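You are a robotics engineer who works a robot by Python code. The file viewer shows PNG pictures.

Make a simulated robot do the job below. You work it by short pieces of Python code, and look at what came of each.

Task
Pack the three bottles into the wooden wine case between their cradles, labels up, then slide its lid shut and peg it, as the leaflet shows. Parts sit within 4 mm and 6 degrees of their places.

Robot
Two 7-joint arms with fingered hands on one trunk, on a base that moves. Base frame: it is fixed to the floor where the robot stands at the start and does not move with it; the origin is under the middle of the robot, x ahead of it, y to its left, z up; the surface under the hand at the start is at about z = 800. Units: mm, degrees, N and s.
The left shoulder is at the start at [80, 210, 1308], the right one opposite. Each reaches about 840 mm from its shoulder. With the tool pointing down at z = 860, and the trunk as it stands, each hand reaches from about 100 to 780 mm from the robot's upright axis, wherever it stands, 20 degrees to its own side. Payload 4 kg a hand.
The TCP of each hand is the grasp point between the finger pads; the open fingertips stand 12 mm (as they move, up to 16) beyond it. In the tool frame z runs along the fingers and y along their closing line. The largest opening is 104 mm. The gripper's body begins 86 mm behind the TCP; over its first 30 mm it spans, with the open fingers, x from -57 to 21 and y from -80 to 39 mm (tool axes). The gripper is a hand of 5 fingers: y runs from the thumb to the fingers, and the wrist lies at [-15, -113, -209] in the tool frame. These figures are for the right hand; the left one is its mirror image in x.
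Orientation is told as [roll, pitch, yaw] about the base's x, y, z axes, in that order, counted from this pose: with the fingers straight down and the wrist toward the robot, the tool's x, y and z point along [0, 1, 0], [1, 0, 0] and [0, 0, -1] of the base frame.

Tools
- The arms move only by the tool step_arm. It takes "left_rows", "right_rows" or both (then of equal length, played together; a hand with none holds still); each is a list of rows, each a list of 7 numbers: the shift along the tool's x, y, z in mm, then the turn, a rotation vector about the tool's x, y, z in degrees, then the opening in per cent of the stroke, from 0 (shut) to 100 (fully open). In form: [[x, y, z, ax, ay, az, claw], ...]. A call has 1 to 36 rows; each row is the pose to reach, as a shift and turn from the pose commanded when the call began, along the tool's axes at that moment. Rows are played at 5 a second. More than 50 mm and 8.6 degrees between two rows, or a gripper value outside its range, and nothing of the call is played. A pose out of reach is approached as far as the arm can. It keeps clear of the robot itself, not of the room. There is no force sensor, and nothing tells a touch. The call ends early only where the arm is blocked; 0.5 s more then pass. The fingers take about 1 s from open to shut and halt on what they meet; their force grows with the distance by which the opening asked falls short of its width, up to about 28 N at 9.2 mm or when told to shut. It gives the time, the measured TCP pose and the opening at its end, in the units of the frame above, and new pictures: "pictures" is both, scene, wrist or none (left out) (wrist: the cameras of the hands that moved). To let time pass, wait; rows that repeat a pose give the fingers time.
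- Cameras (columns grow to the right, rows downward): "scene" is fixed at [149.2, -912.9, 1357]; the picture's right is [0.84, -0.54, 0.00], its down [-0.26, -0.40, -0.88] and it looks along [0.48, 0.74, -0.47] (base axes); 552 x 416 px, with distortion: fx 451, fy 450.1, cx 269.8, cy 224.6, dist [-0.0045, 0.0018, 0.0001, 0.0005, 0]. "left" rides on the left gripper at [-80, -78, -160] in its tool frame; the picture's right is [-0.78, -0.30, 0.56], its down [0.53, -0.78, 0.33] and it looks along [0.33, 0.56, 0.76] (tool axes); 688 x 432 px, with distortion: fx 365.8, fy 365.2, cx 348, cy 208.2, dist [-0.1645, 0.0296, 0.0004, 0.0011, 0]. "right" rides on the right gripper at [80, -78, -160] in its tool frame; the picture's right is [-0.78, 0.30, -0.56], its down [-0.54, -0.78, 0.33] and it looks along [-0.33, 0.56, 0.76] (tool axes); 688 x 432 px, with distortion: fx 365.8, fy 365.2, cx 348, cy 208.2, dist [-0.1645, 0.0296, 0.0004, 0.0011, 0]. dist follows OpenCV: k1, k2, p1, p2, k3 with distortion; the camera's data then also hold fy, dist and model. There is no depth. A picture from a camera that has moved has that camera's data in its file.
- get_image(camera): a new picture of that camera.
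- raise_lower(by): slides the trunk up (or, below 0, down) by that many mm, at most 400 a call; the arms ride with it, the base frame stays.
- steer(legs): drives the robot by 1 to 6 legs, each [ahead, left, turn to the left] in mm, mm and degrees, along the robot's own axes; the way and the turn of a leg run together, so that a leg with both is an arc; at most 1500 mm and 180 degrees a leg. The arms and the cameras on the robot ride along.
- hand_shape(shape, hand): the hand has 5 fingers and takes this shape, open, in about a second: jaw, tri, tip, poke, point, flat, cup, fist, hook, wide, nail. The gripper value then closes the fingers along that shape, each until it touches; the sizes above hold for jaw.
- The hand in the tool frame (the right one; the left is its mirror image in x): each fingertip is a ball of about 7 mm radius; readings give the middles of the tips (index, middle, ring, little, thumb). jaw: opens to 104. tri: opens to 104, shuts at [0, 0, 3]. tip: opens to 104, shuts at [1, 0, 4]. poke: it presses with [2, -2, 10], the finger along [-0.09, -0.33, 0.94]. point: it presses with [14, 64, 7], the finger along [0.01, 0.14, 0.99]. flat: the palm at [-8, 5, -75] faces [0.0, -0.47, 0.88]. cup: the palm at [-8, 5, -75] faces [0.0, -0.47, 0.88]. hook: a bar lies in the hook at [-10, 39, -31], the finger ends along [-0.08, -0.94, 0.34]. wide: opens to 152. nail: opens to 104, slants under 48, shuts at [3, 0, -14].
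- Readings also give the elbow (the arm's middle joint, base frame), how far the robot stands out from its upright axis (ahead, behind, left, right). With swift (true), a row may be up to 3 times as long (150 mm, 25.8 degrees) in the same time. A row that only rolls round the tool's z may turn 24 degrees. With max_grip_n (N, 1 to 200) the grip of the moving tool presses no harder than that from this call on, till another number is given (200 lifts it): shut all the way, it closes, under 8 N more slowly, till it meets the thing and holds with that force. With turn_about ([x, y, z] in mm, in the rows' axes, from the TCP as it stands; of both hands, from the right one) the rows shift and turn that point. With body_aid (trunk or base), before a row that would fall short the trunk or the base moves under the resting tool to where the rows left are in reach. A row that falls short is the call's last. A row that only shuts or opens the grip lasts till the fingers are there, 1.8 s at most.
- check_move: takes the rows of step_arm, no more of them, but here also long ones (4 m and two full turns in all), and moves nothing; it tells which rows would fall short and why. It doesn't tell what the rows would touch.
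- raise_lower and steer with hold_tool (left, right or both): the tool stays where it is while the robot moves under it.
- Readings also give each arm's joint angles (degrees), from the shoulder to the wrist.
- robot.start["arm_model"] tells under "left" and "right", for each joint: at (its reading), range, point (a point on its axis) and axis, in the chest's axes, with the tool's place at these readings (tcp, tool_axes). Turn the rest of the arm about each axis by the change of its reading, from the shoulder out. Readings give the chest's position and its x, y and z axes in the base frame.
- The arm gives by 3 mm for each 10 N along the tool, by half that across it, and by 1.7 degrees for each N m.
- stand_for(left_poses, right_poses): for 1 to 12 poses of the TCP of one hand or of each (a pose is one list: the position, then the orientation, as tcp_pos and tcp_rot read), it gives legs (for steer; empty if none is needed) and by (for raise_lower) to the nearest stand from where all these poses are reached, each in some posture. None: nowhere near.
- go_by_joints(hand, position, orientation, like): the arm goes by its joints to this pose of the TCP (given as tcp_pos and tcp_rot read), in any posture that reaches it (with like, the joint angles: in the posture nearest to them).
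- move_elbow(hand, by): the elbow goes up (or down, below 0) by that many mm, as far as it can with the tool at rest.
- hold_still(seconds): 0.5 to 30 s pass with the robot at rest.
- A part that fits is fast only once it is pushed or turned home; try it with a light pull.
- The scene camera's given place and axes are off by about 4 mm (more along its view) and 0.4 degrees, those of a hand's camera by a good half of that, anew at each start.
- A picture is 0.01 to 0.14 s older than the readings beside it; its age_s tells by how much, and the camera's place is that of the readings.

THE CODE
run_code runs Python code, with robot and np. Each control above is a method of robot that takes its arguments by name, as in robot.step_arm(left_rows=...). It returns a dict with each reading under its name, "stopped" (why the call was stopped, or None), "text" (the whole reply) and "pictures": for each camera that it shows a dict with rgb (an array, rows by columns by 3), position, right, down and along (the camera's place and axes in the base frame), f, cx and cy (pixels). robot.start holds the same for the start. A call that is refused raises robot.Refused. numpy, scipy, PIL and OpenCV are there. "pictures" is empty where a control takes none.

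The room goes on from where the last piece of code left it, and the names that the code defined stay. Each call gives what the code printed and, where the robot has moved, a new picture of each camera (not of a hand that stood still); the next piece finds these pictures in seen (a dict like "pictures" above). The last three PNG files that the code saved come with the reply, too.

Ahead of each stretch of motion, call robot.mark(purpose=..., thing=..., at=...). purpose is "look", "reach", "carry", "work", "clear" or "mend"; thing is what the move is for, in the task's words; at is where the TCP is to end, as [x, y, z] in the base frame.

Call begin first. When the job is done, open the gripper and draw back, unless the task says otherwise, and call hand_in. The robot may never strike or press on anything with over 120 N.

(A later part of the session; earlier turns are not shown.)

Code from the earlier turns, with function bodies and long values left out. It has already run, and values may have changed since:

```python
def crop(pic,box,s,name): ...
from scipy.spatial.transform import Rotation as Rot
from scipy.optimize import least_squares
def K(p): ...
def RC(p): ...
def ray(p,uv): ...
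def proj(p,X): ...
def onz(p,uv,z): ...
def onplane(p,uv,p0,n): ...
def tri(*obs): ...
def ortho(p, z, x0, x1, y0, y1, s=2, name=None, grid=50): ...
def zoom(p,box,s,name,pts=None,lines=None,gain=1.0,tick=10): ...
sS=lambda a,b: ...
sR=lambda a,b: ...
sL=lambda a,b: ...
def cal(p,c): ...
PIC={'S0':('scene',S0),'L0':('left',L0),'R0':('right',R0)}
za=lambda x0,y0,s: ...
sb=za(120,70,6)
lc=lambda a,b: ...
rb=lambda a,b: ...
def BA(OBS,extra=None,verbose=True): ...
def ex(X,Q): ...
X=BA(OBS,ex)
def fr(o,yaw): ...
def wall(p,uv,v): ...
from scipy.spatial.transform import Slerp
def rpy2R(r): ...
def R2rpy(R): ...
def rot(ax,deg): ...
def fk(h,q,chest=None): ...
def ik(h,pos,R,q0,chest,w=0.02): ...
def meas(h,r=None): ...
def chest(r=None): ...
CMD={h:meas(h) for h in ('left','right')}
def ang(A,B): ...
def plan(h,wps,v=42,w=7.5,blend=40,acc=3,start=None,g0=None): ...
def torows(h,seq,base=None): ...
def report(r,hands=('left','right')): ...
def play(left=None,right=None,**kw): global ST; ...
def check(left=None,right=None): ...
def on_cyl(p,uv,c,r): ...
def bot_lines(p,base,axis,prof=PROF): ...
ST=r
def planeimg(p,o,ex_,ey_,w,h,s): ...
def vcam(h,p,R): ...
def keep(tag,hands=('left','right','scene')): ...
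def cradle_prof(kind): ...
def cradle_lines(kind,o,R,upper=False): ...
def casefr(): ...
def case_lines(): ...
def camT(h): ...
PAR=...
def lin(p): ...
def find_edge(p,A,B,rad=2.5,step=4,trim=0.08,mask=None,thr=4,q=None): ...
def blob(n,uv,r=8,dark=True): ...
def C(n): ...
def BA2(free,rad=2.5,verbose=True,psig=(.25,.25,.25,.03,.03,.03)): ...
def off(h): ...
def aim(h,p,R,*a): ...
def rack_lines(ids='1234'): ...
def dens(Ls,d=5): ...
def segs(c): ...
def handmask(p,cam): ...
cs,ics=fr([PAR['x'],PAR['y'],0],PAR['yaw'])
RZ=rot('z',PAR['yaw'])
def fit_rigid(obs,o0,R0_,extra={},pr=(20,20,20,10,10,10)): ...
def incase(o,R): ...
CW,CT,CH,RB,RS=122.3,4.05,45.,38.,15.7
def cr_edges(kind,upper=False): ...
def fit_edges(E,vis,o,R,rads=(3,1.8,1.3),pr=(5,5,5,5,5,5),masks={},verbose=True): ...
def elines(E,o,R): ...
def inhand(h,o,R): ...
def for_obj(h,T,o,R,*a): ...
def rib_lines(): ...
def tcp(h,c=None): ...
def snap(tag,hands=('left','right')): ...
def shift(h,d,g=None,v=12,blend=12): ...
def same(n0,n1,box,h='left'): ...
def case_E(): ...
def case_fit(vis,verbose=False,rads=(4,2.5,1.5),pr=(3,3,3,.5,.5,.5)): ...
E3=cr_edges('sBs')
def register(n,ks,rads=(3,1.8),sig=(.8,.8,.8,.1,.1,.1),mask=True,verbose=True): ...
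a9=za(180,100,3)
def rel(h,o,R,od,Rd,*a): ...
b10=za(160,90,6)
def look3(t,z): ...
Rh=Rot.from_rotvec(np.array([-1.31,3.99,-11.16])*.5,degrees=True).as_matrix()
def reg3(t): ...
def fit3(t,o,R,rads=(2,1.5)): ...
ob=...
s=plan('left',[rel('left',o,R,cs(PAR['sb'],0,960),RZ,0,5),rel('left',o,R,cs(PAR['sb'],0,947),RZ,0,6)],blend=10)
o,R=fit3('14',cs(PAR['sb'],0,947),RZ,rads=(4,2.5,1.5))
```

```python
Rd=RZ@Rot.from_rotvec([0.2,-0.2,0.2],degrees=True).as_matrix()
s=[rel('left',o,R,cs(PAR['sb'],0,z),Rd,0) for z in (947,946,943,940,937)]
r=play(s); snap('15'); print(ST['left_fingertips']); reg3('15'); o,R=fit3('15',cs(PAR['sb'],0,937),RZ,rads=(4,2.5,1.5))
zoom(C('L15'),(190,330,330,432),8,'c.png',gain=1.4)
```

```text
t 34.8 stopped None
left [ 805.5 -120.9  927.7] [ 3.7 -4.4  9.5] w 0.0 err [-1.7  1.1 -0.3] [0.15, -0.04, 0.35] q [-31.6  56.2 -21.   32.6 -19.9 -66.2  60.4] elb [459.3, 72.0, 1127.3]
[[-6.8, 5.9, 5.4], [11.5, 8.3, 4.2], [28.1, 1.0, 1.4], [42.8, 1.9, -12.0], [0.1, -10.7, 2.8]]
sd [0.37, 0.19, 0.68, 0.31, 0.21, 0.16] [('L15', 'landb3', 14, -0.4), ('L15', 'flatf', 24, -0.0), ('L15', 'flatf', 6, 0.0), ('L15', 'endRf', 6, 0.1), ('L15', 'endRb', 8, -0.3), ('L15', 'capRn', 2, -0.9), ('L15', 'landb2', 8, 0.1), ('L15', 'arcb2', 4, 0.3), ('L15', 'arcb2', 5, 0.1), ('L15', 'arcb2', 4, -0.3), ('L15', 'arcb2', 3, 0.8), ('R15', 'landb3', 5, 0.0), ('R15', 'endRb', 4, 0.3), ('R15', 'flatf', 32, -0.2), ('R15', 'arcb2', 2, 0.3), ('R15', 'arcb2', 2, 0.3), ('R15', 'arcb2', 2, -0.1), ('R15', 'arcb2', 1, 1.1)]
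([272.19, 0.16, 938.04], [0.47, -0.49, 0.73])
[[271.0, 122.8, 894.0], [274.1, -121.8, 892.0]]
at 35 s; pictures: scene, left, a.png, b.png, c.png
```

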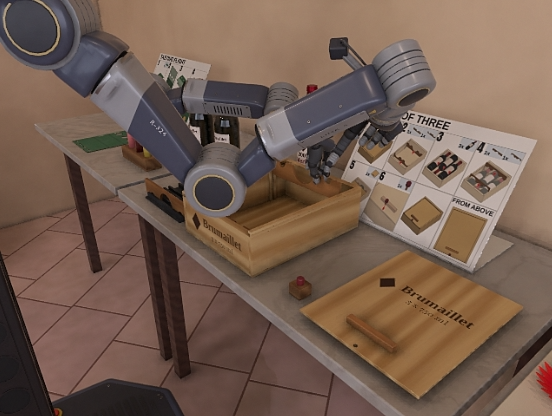

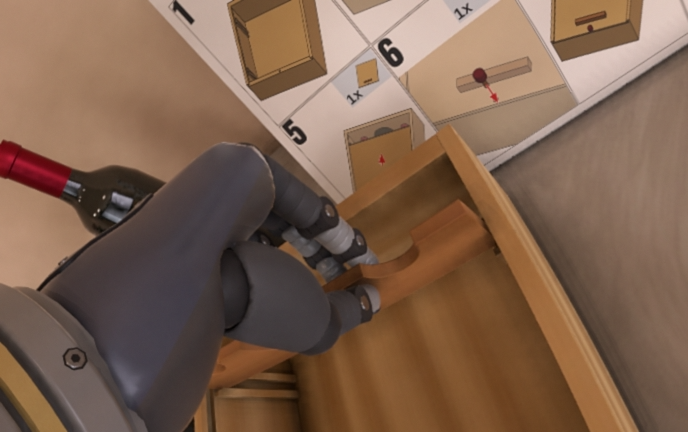

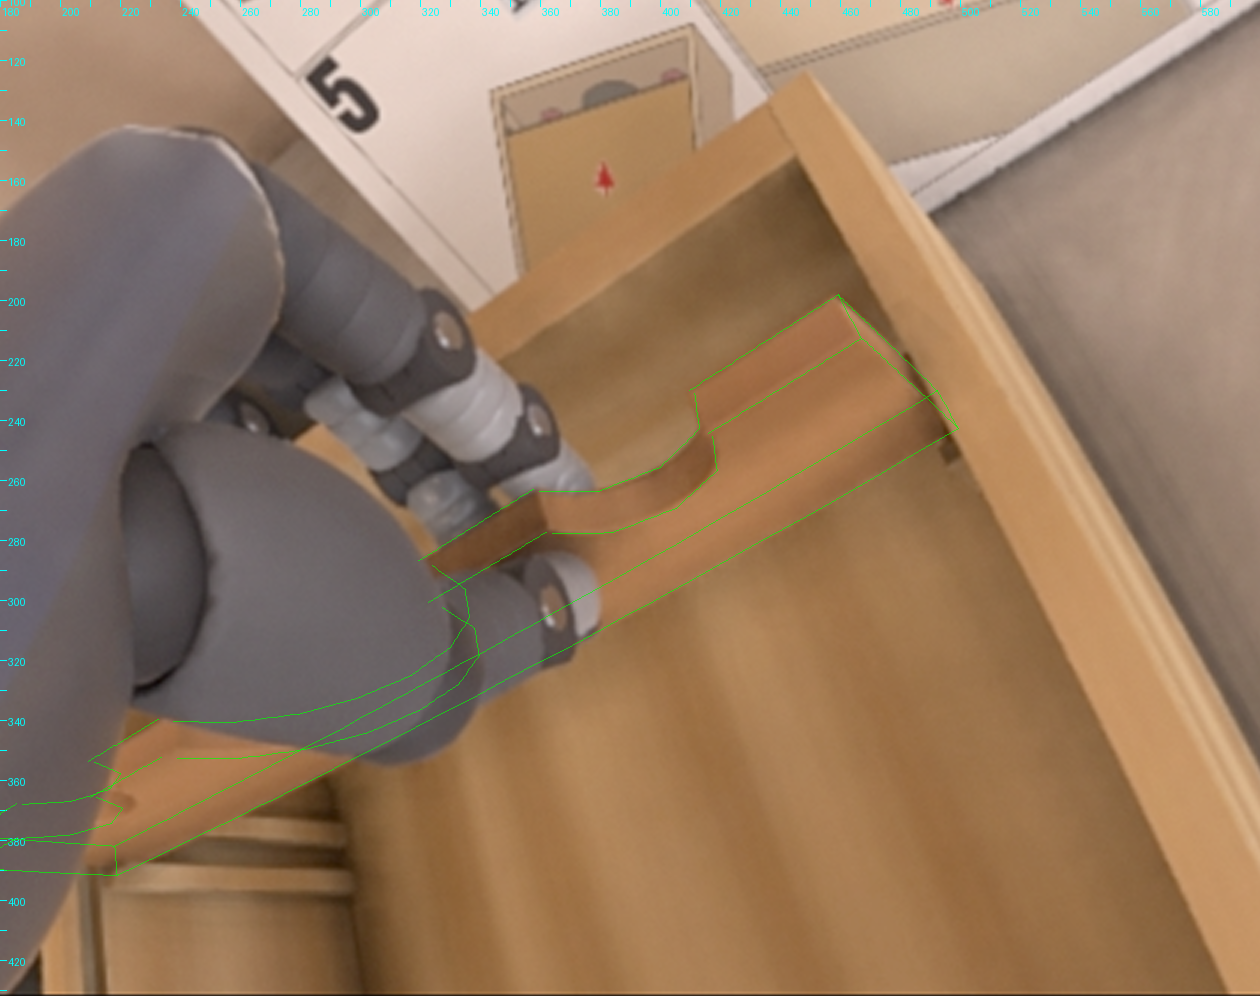

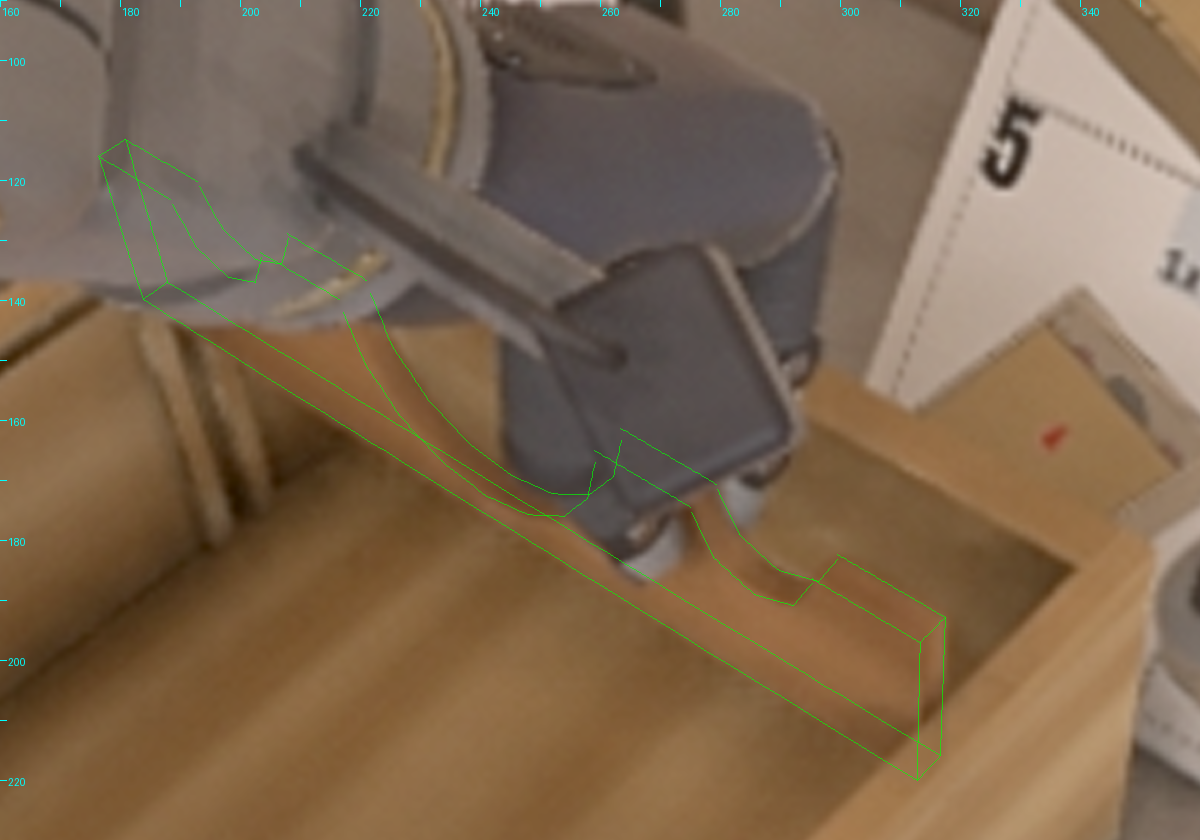

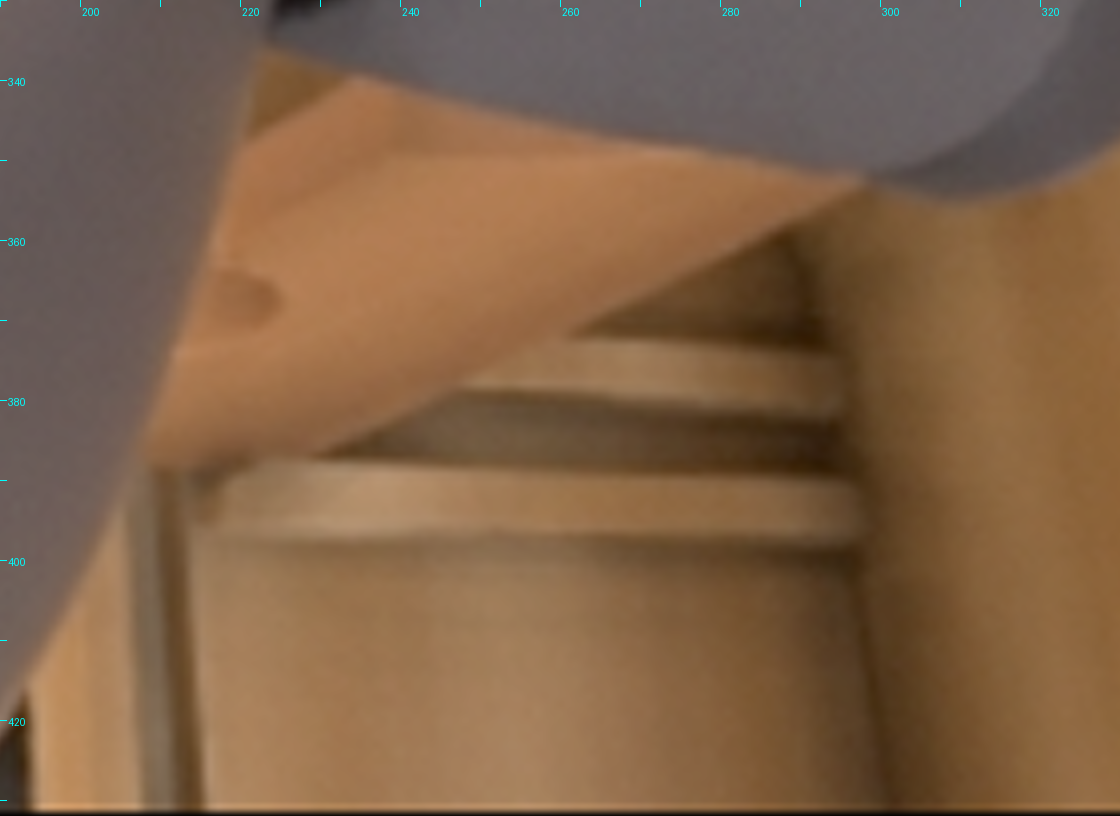

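```python
Rd=RZ@Rot.from_rotvec([0.2,-0.2,0.2],degrees=True).as_matrix()
s=[rel('left',o,R,cs(PAR['sb']-.5,0,z),Rd,0) for z in (936,932,927,921,917)]
r=play(s); snap('16'); print(ST['left_fingertips']); reg3('16'); o,R=fit3('16',cs(PAR['sb'],0,917),RZ,rads=(3,2,1.5))
check(shift('left',[0,0,854-o[2]],v=16))
```

```text
t 36.2 stopped None
left [ 806.5 -121.5  908.1] [ 3.4 -4.   8.6] w 0.0 err [-1.2  0.7  0.9] [0.1, 0.06, -0.03] q [-31.8  56.  -21.   29.3 -19.8 -62.5  61.1] elb [459.6, 70.7, 1125.5]
[[-6.8, 5.9, 5.4], [11.5, 8.3, 4.2], [28.1, 1.0, 1.4], [42.8, 1.9, -12.0], [0.1, -10.7, 2.8]]
sd [0.34, 0.16, 0.65, 0.42, 0.25, 0.21] [('L16', 'landb3', 12, -0.3), ('L16', 'flatf', 18, 0.1), ('L16', 'flatf', 5, -0.1), ('L16', 'endRf', 3, 0.3), ('L16', 'endRb', 3, 0.0), ('L16', 'capRn', 3, -0.2), ('L16', 'landb2', 10, 0.1), ('L16', 'arcb2', 4, 0.2), ('L16', 'arcb2', 5, 0.0), ('L16', 'arcb2', 4, -0.4), ('L16', 'arcb2', 2, 0.8), ('R16', 'landb3', 5, 0.2), ('R16', 'flatf', 22, -0.1), ('R16', 'arcb2', 2, 0.7), ('R16', 'arcb2', 2, 0.3), ('R16', 'arcb2', 2, -0.1), ('R16', 'arcb2', 1, 0.9)]
([273.83, 0.44, 916.83], [-0.32, 0.21, 0.65])
[[272.3, 122.5, 871.2], [275.1, -122.1, 872.5]]
6 rows: every row is in reach
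left fingertips at the last pose, as now bent (base frame): [[813.0, -128.0, 840.0], [813.0, -110.0, 842.0], [803.0, -94.0, 845.0], [801.0, -80.0, 859.0], [795.0, -123.0, 841.0]]
at 36 s; pictures: scene, left, a.png, b.png
```

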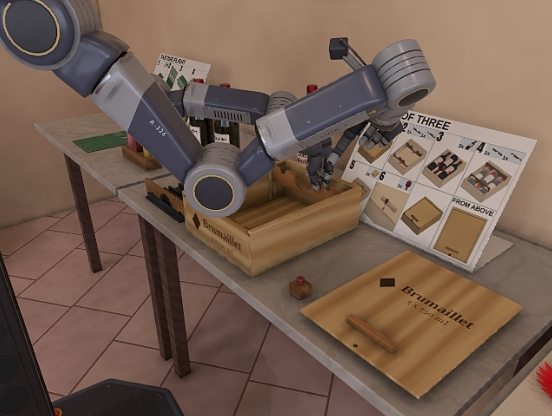

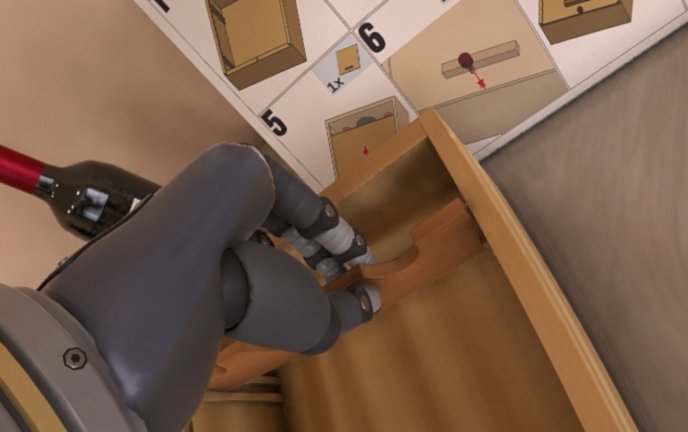

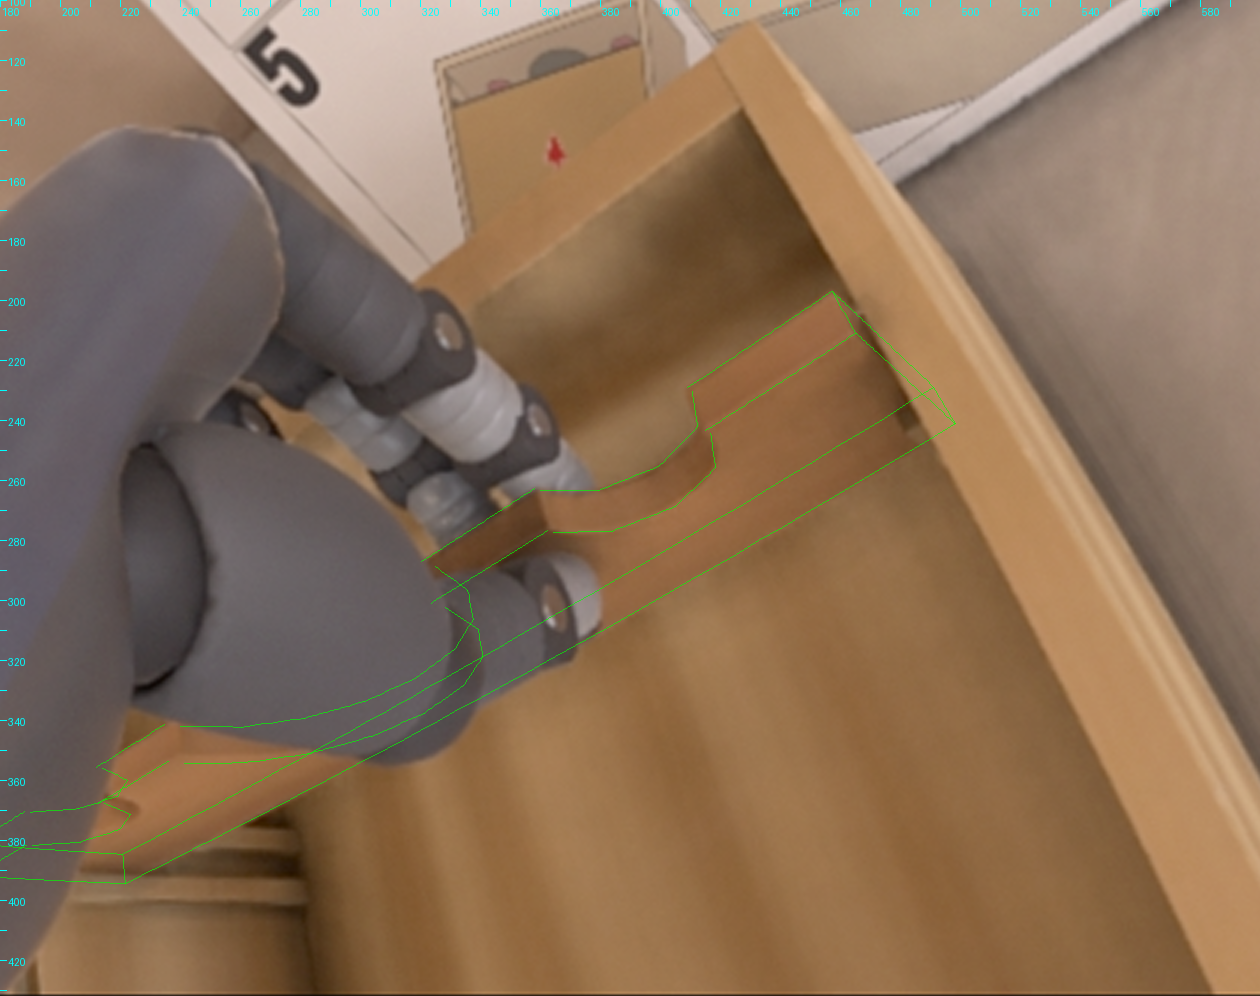

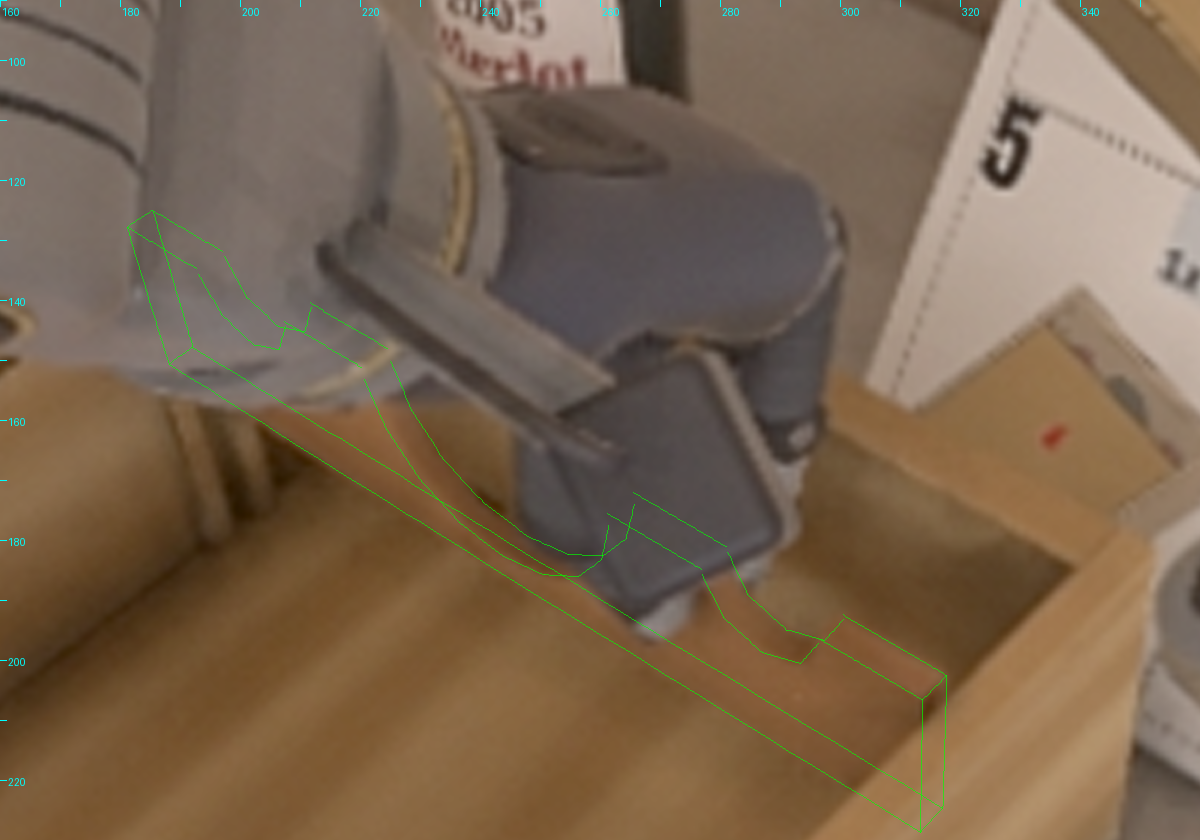

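```python
r=play(shift('left',[0,0,854.5-o[2]],v=16)); snap('17',('left',)); print(ST['left_fingertips'])
zoom(C('L17'),(140,60,600,432),2.8,'a.png',lines=elines(E3,cs(PAR['sb'],0,853),RZ),gain=1.6)
```

```text
t 37.7 stopped None
left [ 806.4 -121.9  845. ] [ 3.4 -4.   8.6] w 0.0 err [-1.3  0.3  0.2] [0.1, 0.06, -0.03] q [-35.7  60.7 -22.5   7.3 -22.6 -48.1  71.1] elb [461.0, 50.6, 1142.7]
[[-6.8, 5.9, 5.4], [11.4, 6.5, 3.8], [28.1, 1.0, 1.4], [42.8, 1.9, -12.0], [-0.1, -12.0, 2.4]]
at 38 s; pictures: scene, left, a.png
```

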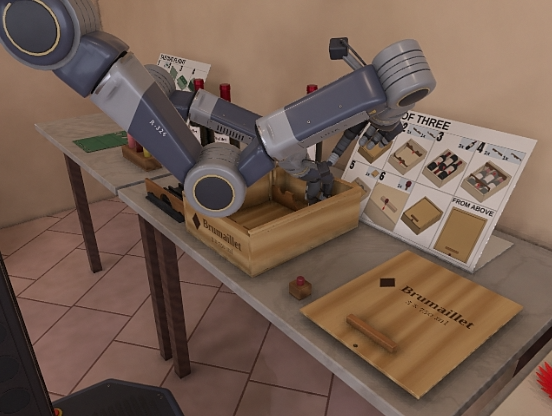

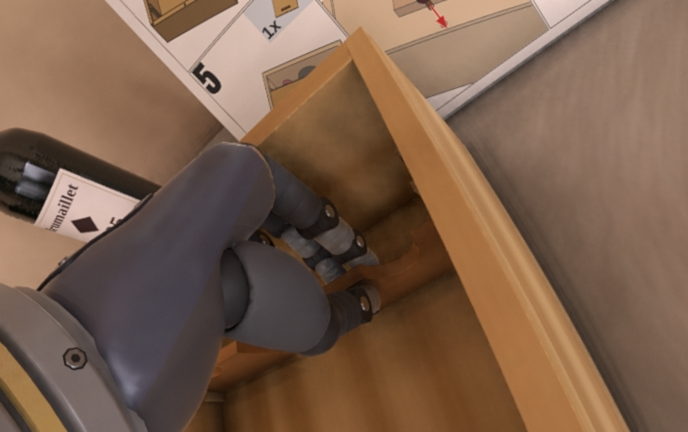

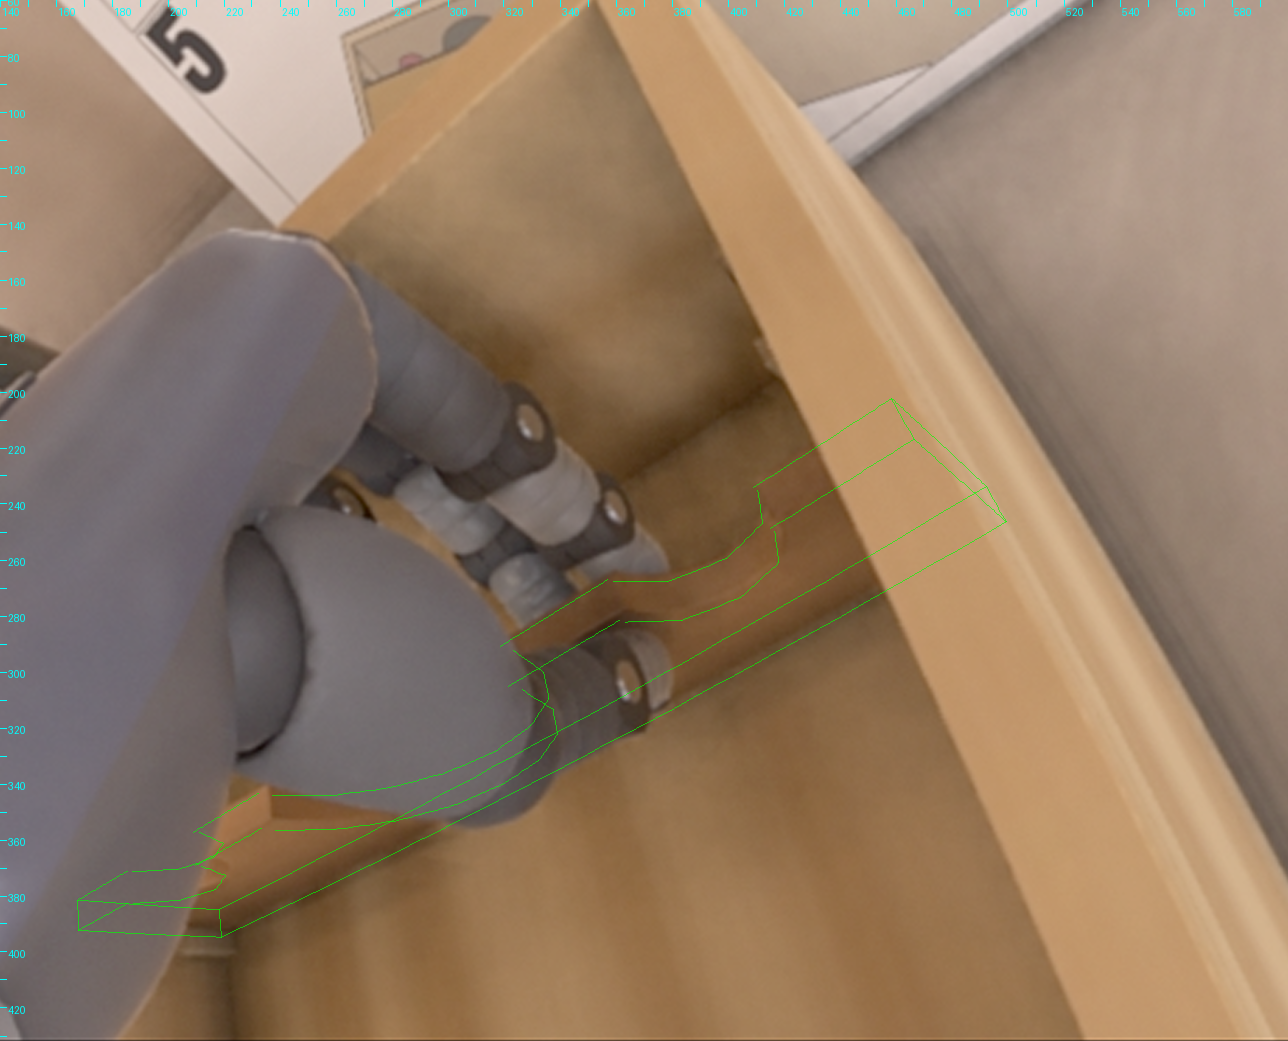

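```python
S=C('S0')
print('tube block',[onz(S,sb(*q),802.8).round().tolist() for q in [(165,605),(248,580),(45,530)]])
c_=onz(S,sb(165,515),830); print('yellow base',c_,'top',onplane(S,sb(142,325),c_,[0.48,0.74,0]))
def fit_bottle(obs,c0,R0_=np.eye(3),free=(0,1),fit_r=True,rad=3,verbose=True):
    """obs: (pic,side,h0,h1,r) straight silhouette pieces; bottle axis = local z"""
    x=np.zeros(7)
    def pose(x): return np.array(c0,float)+x[:3],Rot.from_rotvec(np.radians(x[3:6])).as_matrix()@R0_
    def sil(q,o,R,side,h0,h1,r):
        a=R[:,2]; d=q['position']-o; d=d-(d@a)*a; D=np.linalg.norm(d); d/=D; e=np.cross(a,d); nrm=d*r/D+side*e*np.sqrt(1-(r/D)**2)
        return o+r*nrm+a*h0,o+r*nrm+a*h1
    Q={o[0]:C(o[0]) for o in obs}; idx=list(free)+([6] if fit_r else [])
    for rd in (rad,1.8,1.5):
        E=[]; o,R=pose(x)
        for n,sd,h0,h1,r in obs:
            A,B=sil(Q[n],o,R,sd,h0,h1,r+x[6]*(r>30)); f=find_edge(PIC[n][1],A,B,rad=rd,q=Q[n],trim=.02)
            if f: E.append((n,sd,h0,h1,r,np.array([k[0] for k in f]),np.array([k[1] for k in f]),np.array([k[2] for k in f])))
        def er(e,x):
            o,R=pose(x); A,B=sil(Q[e[0]],o,R,*e[1:4],e[4]+x[6]*(e[4]>30)); return ((proj(Q[e[0]],A+np.outer(e[5],B-A))-e[6])*e[7]).sum(1)
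        def res(y):
            z=x.copy(); z[idx]=y; return np.concatenate([er(e,z)/(.5*np.sqrt(max(1,len(e[5])/3))) for e in E]+[y/10])
        x[idx]=least_squares(res,x[idx],loss='soft_l1').x
    if verbose: print('dr',round(x[6],2),[(e[0],e[1],e[2],len(e[5]),round(float(er(e,x).mean()),1)) for e in E])
    return pose(x)
ZT=802.8
o2,_=fit_bottle([('L0',1,20,180,37),('L0',-1,20,180,37),('L0',1,240,280,14.3),('L0',-1,240,280,14.3),('L2',1,30,170,37),('L2',-1,60,170,37),('L1',1,20,170,37),('R2',1,20,170,37),('S0',1,110,180,37),('S0',1,240,280,14.3),('S0',-1,240,280,14.3)],[741.5,234.4,ZT]); print(o2)
o1,_=fit_bottle([('L2',1,130,180,37),('L2',-1,150,180,37),('L2',1,240,270,14.3),('L2',-1,240,270,14.3),('L3',1,100,180,37),('L3',-1,150,180,37),('L0',1,240,280,14.3),('L0',-1,260,280,14.3),('R2',-1,20,150,37),('S0',-1,60,170,37)],[712,342.5,ZT]); print(o1)
o3,_=fit_bottle([('L4',1,100,180,37),('L4',-1,130,180,37),('L4',1,240,280,14.3),('L4',-1,240,280,14.3),('L1',-1,20,170,37),('L1',1,90,170,37),('R2',1,30,180,37),('R2',-1,90,180,37),('S0',1,240,280,14.3),('S0',-1,240,280,14.3),('S0',1,100,180,37),('L9',1,240,280,14.3),('L9',-1,240,280,14.3)],[934,91,ZT]); print(o3)
for nm,o_ in (('b2dia',o2),('b3dia',o3)): d=o_-X[nm]; print(nm,np.degrees(np.arctan2(d[1],d[0])),np.hypot(d[0],d[1]),X[nm][2]-ZT)
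d1=tri((C('L3'),blob('L3',(91,176),18)),(C('R2'),(56,72)))[0]
print('b1',on_cyl(C('L3'),blob('L3',(91,176),18),o1,37.2),on_cyl(C('L3'),blob('L3',(194,37),18),o2,37.2))
PROF=[(0,34),(4,37),(100,37),(188,37),(198,35.5),(209,29.5),(220,19.5),(228,14.5),(237,14.3),(296,14.5)]
zoom(C('L4'),(80,0,290,130),6,'a.png',lines=bot_lines(C('L4'),o3,[0,0,1],PROF),gain=1.5)
zoom(C('L9'),(0,130,180,260),6,'b.png',lines=bot_lines(C('L9'),o3,[0,0,1],PROF),gain=1.5)
zoom(C('L2'),(0,0,400,220),3.3,'c.png',lines=bot_lines(C('L2'),o1,[0,0,1],PROF)+bot_lines(C('L2'),o2,[0,0,1],PROF),gain=1.5)
```

```text
tube block [[562.0, 466.0, 803.0], [614.0, 477.0, 803.0], [544.0, 619.0, 803.0]]
yellow base [588.6 530.  830. ] top [590.2 529.  938.9]
dr -1.31 [('L0', 1, 20, 7, 0.1), ('L0', -1, 20, 8, -0.9), ('L0', 1, 240, 8, 0.5), ('L0', -1, 240, 8, -0.2), ('L2', 1, 30, 30, -0.3), ('L2', -1, 60, 27, 0.2), ('L1', 1, 20, 16, 0.4), ('R2', 1, 20, 18, -0.3), ('S0', 1, 110, 5, 0.3), ('S0', 1, 240, 3, 0.2), ('S0', -1, 240, 3, 0.0)]
[740.6 234.1 802.8]
dr -1.04 [('L2', 1, 130, 15, 0.1), ('L2', -1, 150, 6, -0.1), ('L2', 1, 240, 7, 0.6), ('L2', -1, 240, 2, 0.4), ('L3', 1, 100, 27, -0.5), ('L3', -1, 150, 6, -0.6), ('L0', 1, 240, 8, 0.5), ('L0', -1, 260, 4, -0.2), ('R2', -1, 20, 8, 0.4), ('S0', -1, 60, 4, 0.2)]
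[712.3 342.6 802.8]
dr -1.34 [('L4', 1, 100, 15, 0.2), ('L4', -1, 130, 9, -0.4), ('L4', 1, 240, 1, 0.6), ('L4', -1, 240, 9, -0.1), ('L1', -1, 20, 20, 0.1), ('L1', 1, 90, 11, -0.2), ('R2', 1, 30, 18, -0.3), ('R2', -1, 90, 10, -0.1), ('S0', 1, 240, 3, 0.1), ('S0', -1, 240, 3, -0.1), ('S0', 1, 100, 6, -0.0), ('L9', 1, 240, 12, 0.6), ('L9', -1, 240, 12, -0.4)]
[932.1  87.7 802.8]
b2dia 11.91091713845433 36.312017266846354 128.8719240775041
b3dia 19.87861814650783 34.42215903736676 128.342382953203
b1 (np.float64(-2.2227668553181137), np.float64(931.8295564839018)) (np.float64(12.996162887209518), np.float64(932.1705067110713))
at 38 s; pictures: a.png, b.png, c.png
```

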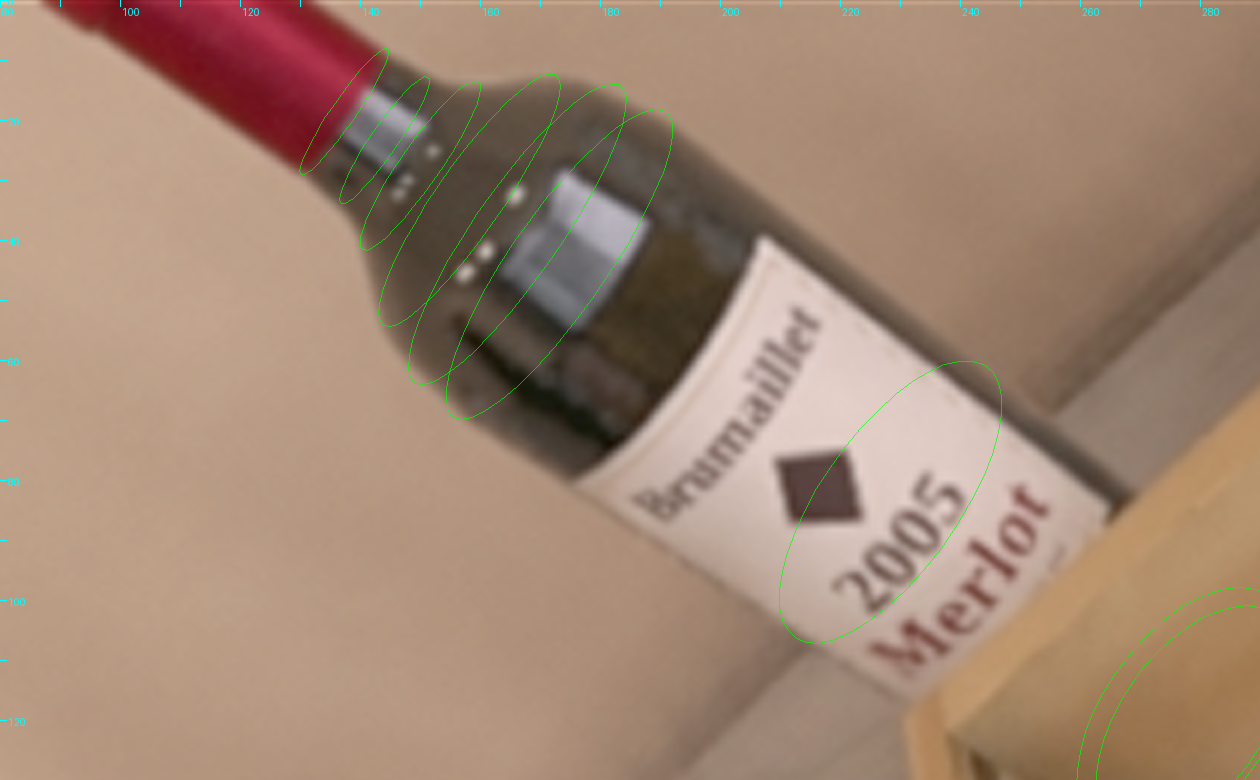

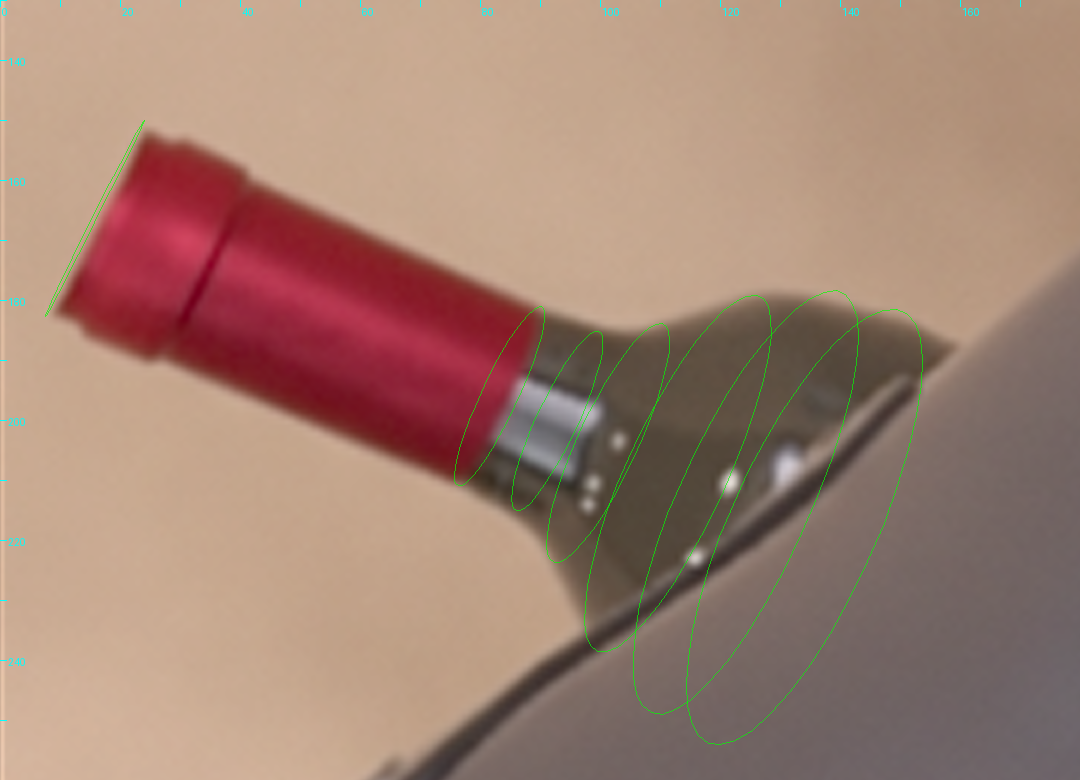

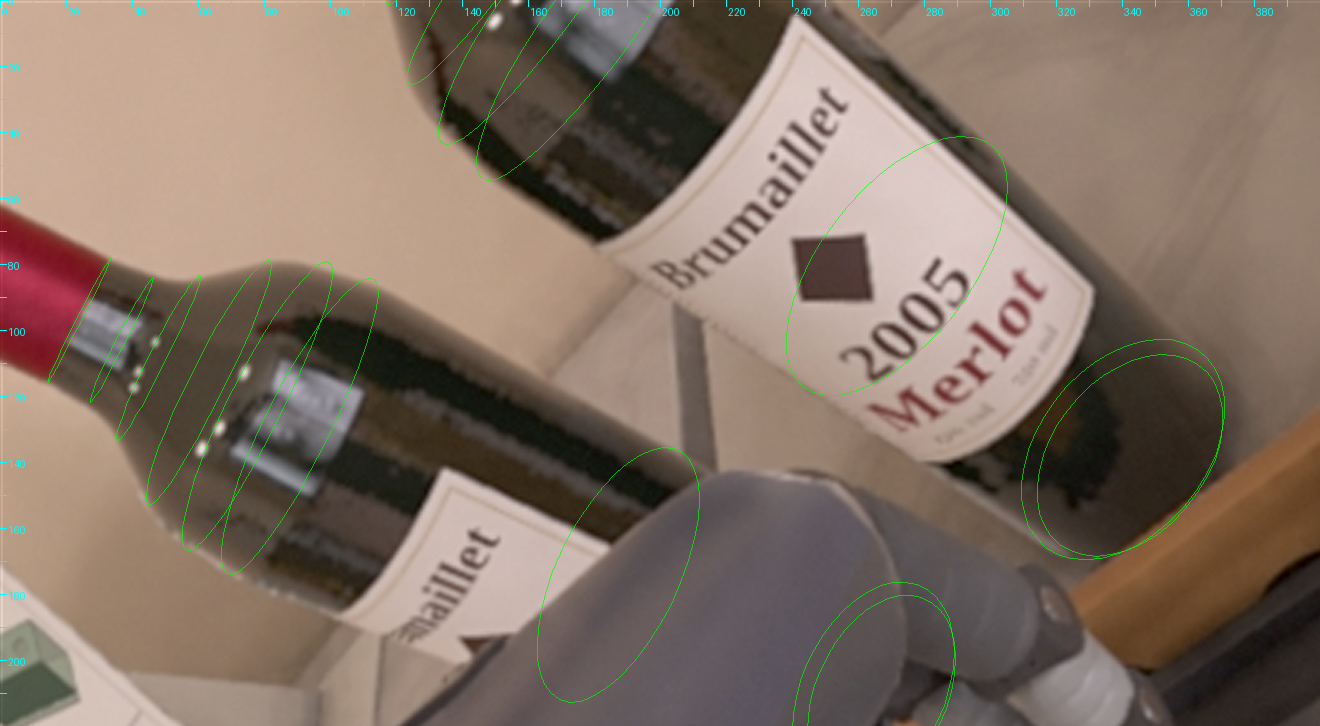

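```python
def bframe(head): 
    Xb=-np.array([np.cos(np.radians(head)),np.sin(np.radians(head)),0]); Zb=np.array([0,0,1.]); return np.c_[Xb,np.cross(Zb,Xb),Zb]
def bgrip(h,hg,al,ph,dz=0):
    """hand pose in the bottle frame"""
    Zb=np.array([0,0,1.]); z0=np.array([-1.,0,0]); y0=np.array([0,-1. if h=='left' else 1.,0]); a,f=np.radians(al),np.radians(ph)
    z=np.cos(a)*z0-np.sin(a)*y0; y=np.sin(a)*z0+np.cos(a)*y0; z2=np.cos(f)*z-np.sin(f)*Zb
    return Zb*hg+dz*z,np.c_[np.cross(y,z2),y,z2]
def place(o,R,G): return o+R@G[0],R@G[1]
U,V,Z=RZ.T
RB_out=np.c_[Z,np.cross(U,Z),U]; RB_mid=np.c_[Z,np.cross(-U,Z),-U]
ZA=852.5; oRt=cs(22.9,-80,ZA); oLf=cs(22.9,80,ZA); oMd=cs(317.9,0,ZA)
b1=(np.array([712.3,342.6,ZT]),bframe(-2.2)); b2=(np.array([741,234.2,ZT]),bframe(12.5)); b3=(np.array([933.8,89.3,ZT]),bframe(21.5))
G1=bgrip('left',121,45,0,-1)
g1=place(*b1,G1); d1=place(oRt,RB_out,G1); print(g1[0],R2rpy(g1[1]),d1[0],R2rpy(d1[1]))
hd=lambda a:np.array([np.cos(np.radians(a)),np.sin(np.radians(a)),0])
p0,R0_=CMD['left']
def mid(Ra,Rb,t): return Slerp([0,1],Rot.from_matrix([Ra,Rb]))(t).as_matrix()
WP=[(p0+[0,0,25],R0_,17,20),(p0+[-10,0,125],R0_,25),((640,60,1010),mid(R0_,g1[1],.4),70),((585,270,1000),mid(R0_,g1[1],.85),100),(g1[0]-105*hd(-12)+[0,0,30],g1[1],100),(g1[0]-55*hd(-30),g1[1],100,30)]
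s=plan('left',WP,g0=17); check(s)
def simulate(h,seq,q,ch=None,every=3):
    ch=ch or chest()
    for i,(p,R,g) in enumerate(seq):
        q,e=ik(h,p,R,q,ch); 
        if i%every==0 or i==len(seq)-1: pts=fk(h,q,ch)[2]; print(i,p.round(),q.round(),round(e,1),'elb',pts[3].round(),'wr',pts[5].round())
    return q
q=simulate('left',s,ST['left_joint angles'])
s2=plan('left',[(g1[0]+[0,0,60],g1[1],0),(g1[0]+[-70,-30,135],g1[1],0),((620,130,1060),mid(g1[1],d1[1],.25),0),(d1[0]+[-10,60,150],mid(g1[1],d1[1],.9),0),(d1[0]+[0,15,100],d1[1],0),(d1[0],d1[1],0)],start=g1,g0=0)
q=simulate('left',s2,q)
```

```text
[711.6 343.3 923.8] [-90.    0.   42.8] [ 676.2 -163.4  853.2] [ 0.  45.  97.5]
22 rows: every row is in reach
left fingertips at the last pose, as now bent (base frame): [[670.0, 371.0, 932.0], [670.0, 373.0, 913.0], [664.0, 371.0, 897.0], [656.0, 381.0, 882.0], [656.0, 360.0, 925.0]]
0 [ 808. -122.  850.] [-36.  62. -22.   6. -22. -48.  71.] 0.0 elb [ 463.   44. 1150.] wr [ 681. -139. 1051.]
3 [ 800. -121.  942.] [-31.  56. -20.  37. -19. -69.  58.] 0.0 elb [ 458.   72. 1122.] wr [ 673. -137. 1143.]
6 [734. -48. 986.] [-20.  30. -18.  84. -19. -76.  54.] 0.0 elb [ 380.  148. 1039.] wr [ 586.  -26. 1172.]
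9 [ 654.   45. 1006.] [-10.   0. -10. 116. -10. -62.  50.] 0.0 elb [ 234.  196. 1008.] wr [ 479.  106. 1157.]
12 [ 616.  151. 1006.] [ -4. -21.  15. 120.  40. -39.  21.] 0.0 elb [ 126.  193. 1034.] wr [ 416.  237. 1102.]
15 [590. 259. 999.] [  5. -21.  34. 104.  92. -51. -11.] 0.0 elb [ 131.  167. 1033.] wr [ 372.  348. 1032.]
18 [614. 359. 953.] [ 15.   3.  49.  72.  92. -74. -18.] 0.0 elb [ 256.  175. 1007.] wr [389. 436. 941.]
21 [664. 371. 924.] [ 20.  14.  49.  56.  86. -74. -25.] 0.0 elb [ 313.  195. 1013.] wr [439. 447. 909.]
0 [712. 343. 934.] [ 12.  15.  47.  57.  89. -66. -25.] 0.0 elb [ 320.  188. 1015.] wr [486. 420. 919.]
3 [ 672.  326. 1027.] [  5.   2.  44.  85.  90. -59.  -3.] 0.0 elb [ 250.  175. 1007.] wr [ 446.  403. 1012.]
6 [ 633.  238. 1059.] [  1. -18.  29. 112.  77. -40.  23.] 0.0 elb [ 143.  178. 1028.] wr [ 407.  312. 1080.]
9 [ 623.  122. 1057.] [ 10. -21.  -7. 127.  16. -43.  76.] 0.0 elb [ 128.  170. 1034.] wr [ 409.  191. 1138.]
12 [ 639.   35. 1037.] [  2.   3. -25. 121.  -8. -80. 112.] 0.0 elb [ 248.  197. 1007.] wr [ 467.  100. 1189.]
15 [ 656.  -51. 1016.] [ -12.   28.  -24.  100.    4. -102.  131.] 0.0 elb [ 374.  170. 1034.] wr [ 550.   12. 1220.]
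18 [ 673. -134.  967.] [ -24.   44.  -18.   67.   16. -101.  139.] 0.0 elb [ 431.  116. 1078.] wr [ 638.  -69. 1194.]
21 [ 676. -162.  863.] [-28.  44. -17.  46.  17. -83. 138.] 0.0 elb [ 427.  102. 1079.] wr [ 653.  -97. 1091.]
22 [ 676. -163.  853.] [-28.  44. -17.  44.  18. -81. 137.] 0.0 elb [ 427.  100. 1080.] wr [ 653.  -98. 1081.]
at 38 s; pictures: scene
```

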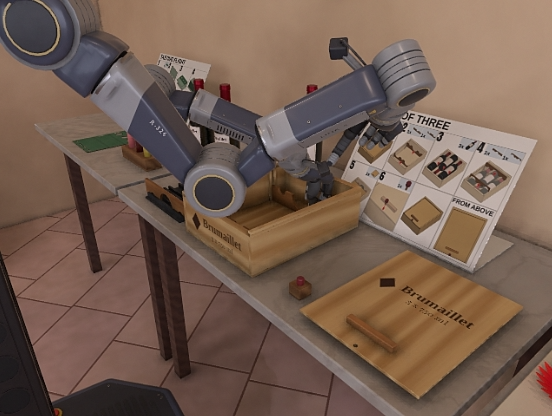

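```python
robot.mark(purpose='clear',thing='lower back cradle',at=(p0+[0,0,125]).round().tolist())
r=play([(p0+[0,0,-1],R0_,8),(p0+[0,0,-1],R0_,17),(p0+[0,0,-1],R0_,17)])
robot.mark(purpose='reach',thing='first bottle',at=g1[0].round().tolist())
r=play(plan('left',WP)); snap('18')
zoom(C('L18'),(0,0,688,432),2,'a.png',lines=bot_lines(C('L18'),b1[0],[0,0,1],PROF),pts=[b1[0]+b1[1]@[37,0,129]],gain=1.3)
zoom(C('R18'),(0,90,370,432),3.4,'b.png',lines=elines(E3,cs(PAR['sb'],0,853),RZ),gain=1.5)
```

```text
t 39.2 stopped None
left [ 805.2 -122.3  843.1] [ 3.4 -4.1  8.7] w 18.4 err [-2.5 -0.1 -0.7] [0.11, -0.04, 0.07] q [-36.   60.8 -22.7   6.7 -22.8 -47.9  71.8] elb [459.6, 45.5, 1145.4]
t 44.8 stopped None
left [662.3 369.6 924.9] [-89.8   0.   42.8] w 94.9 err [-1.7 -1.2  1.1] [0.15, 0.14, 0.0] q [ 16.1  14.2  54.   56.9  84.1 -75.5 -24.9] elb [315.1, 191.7, 1015.1]
at 45 s; pictures: scene, left, a.png, b.png
```

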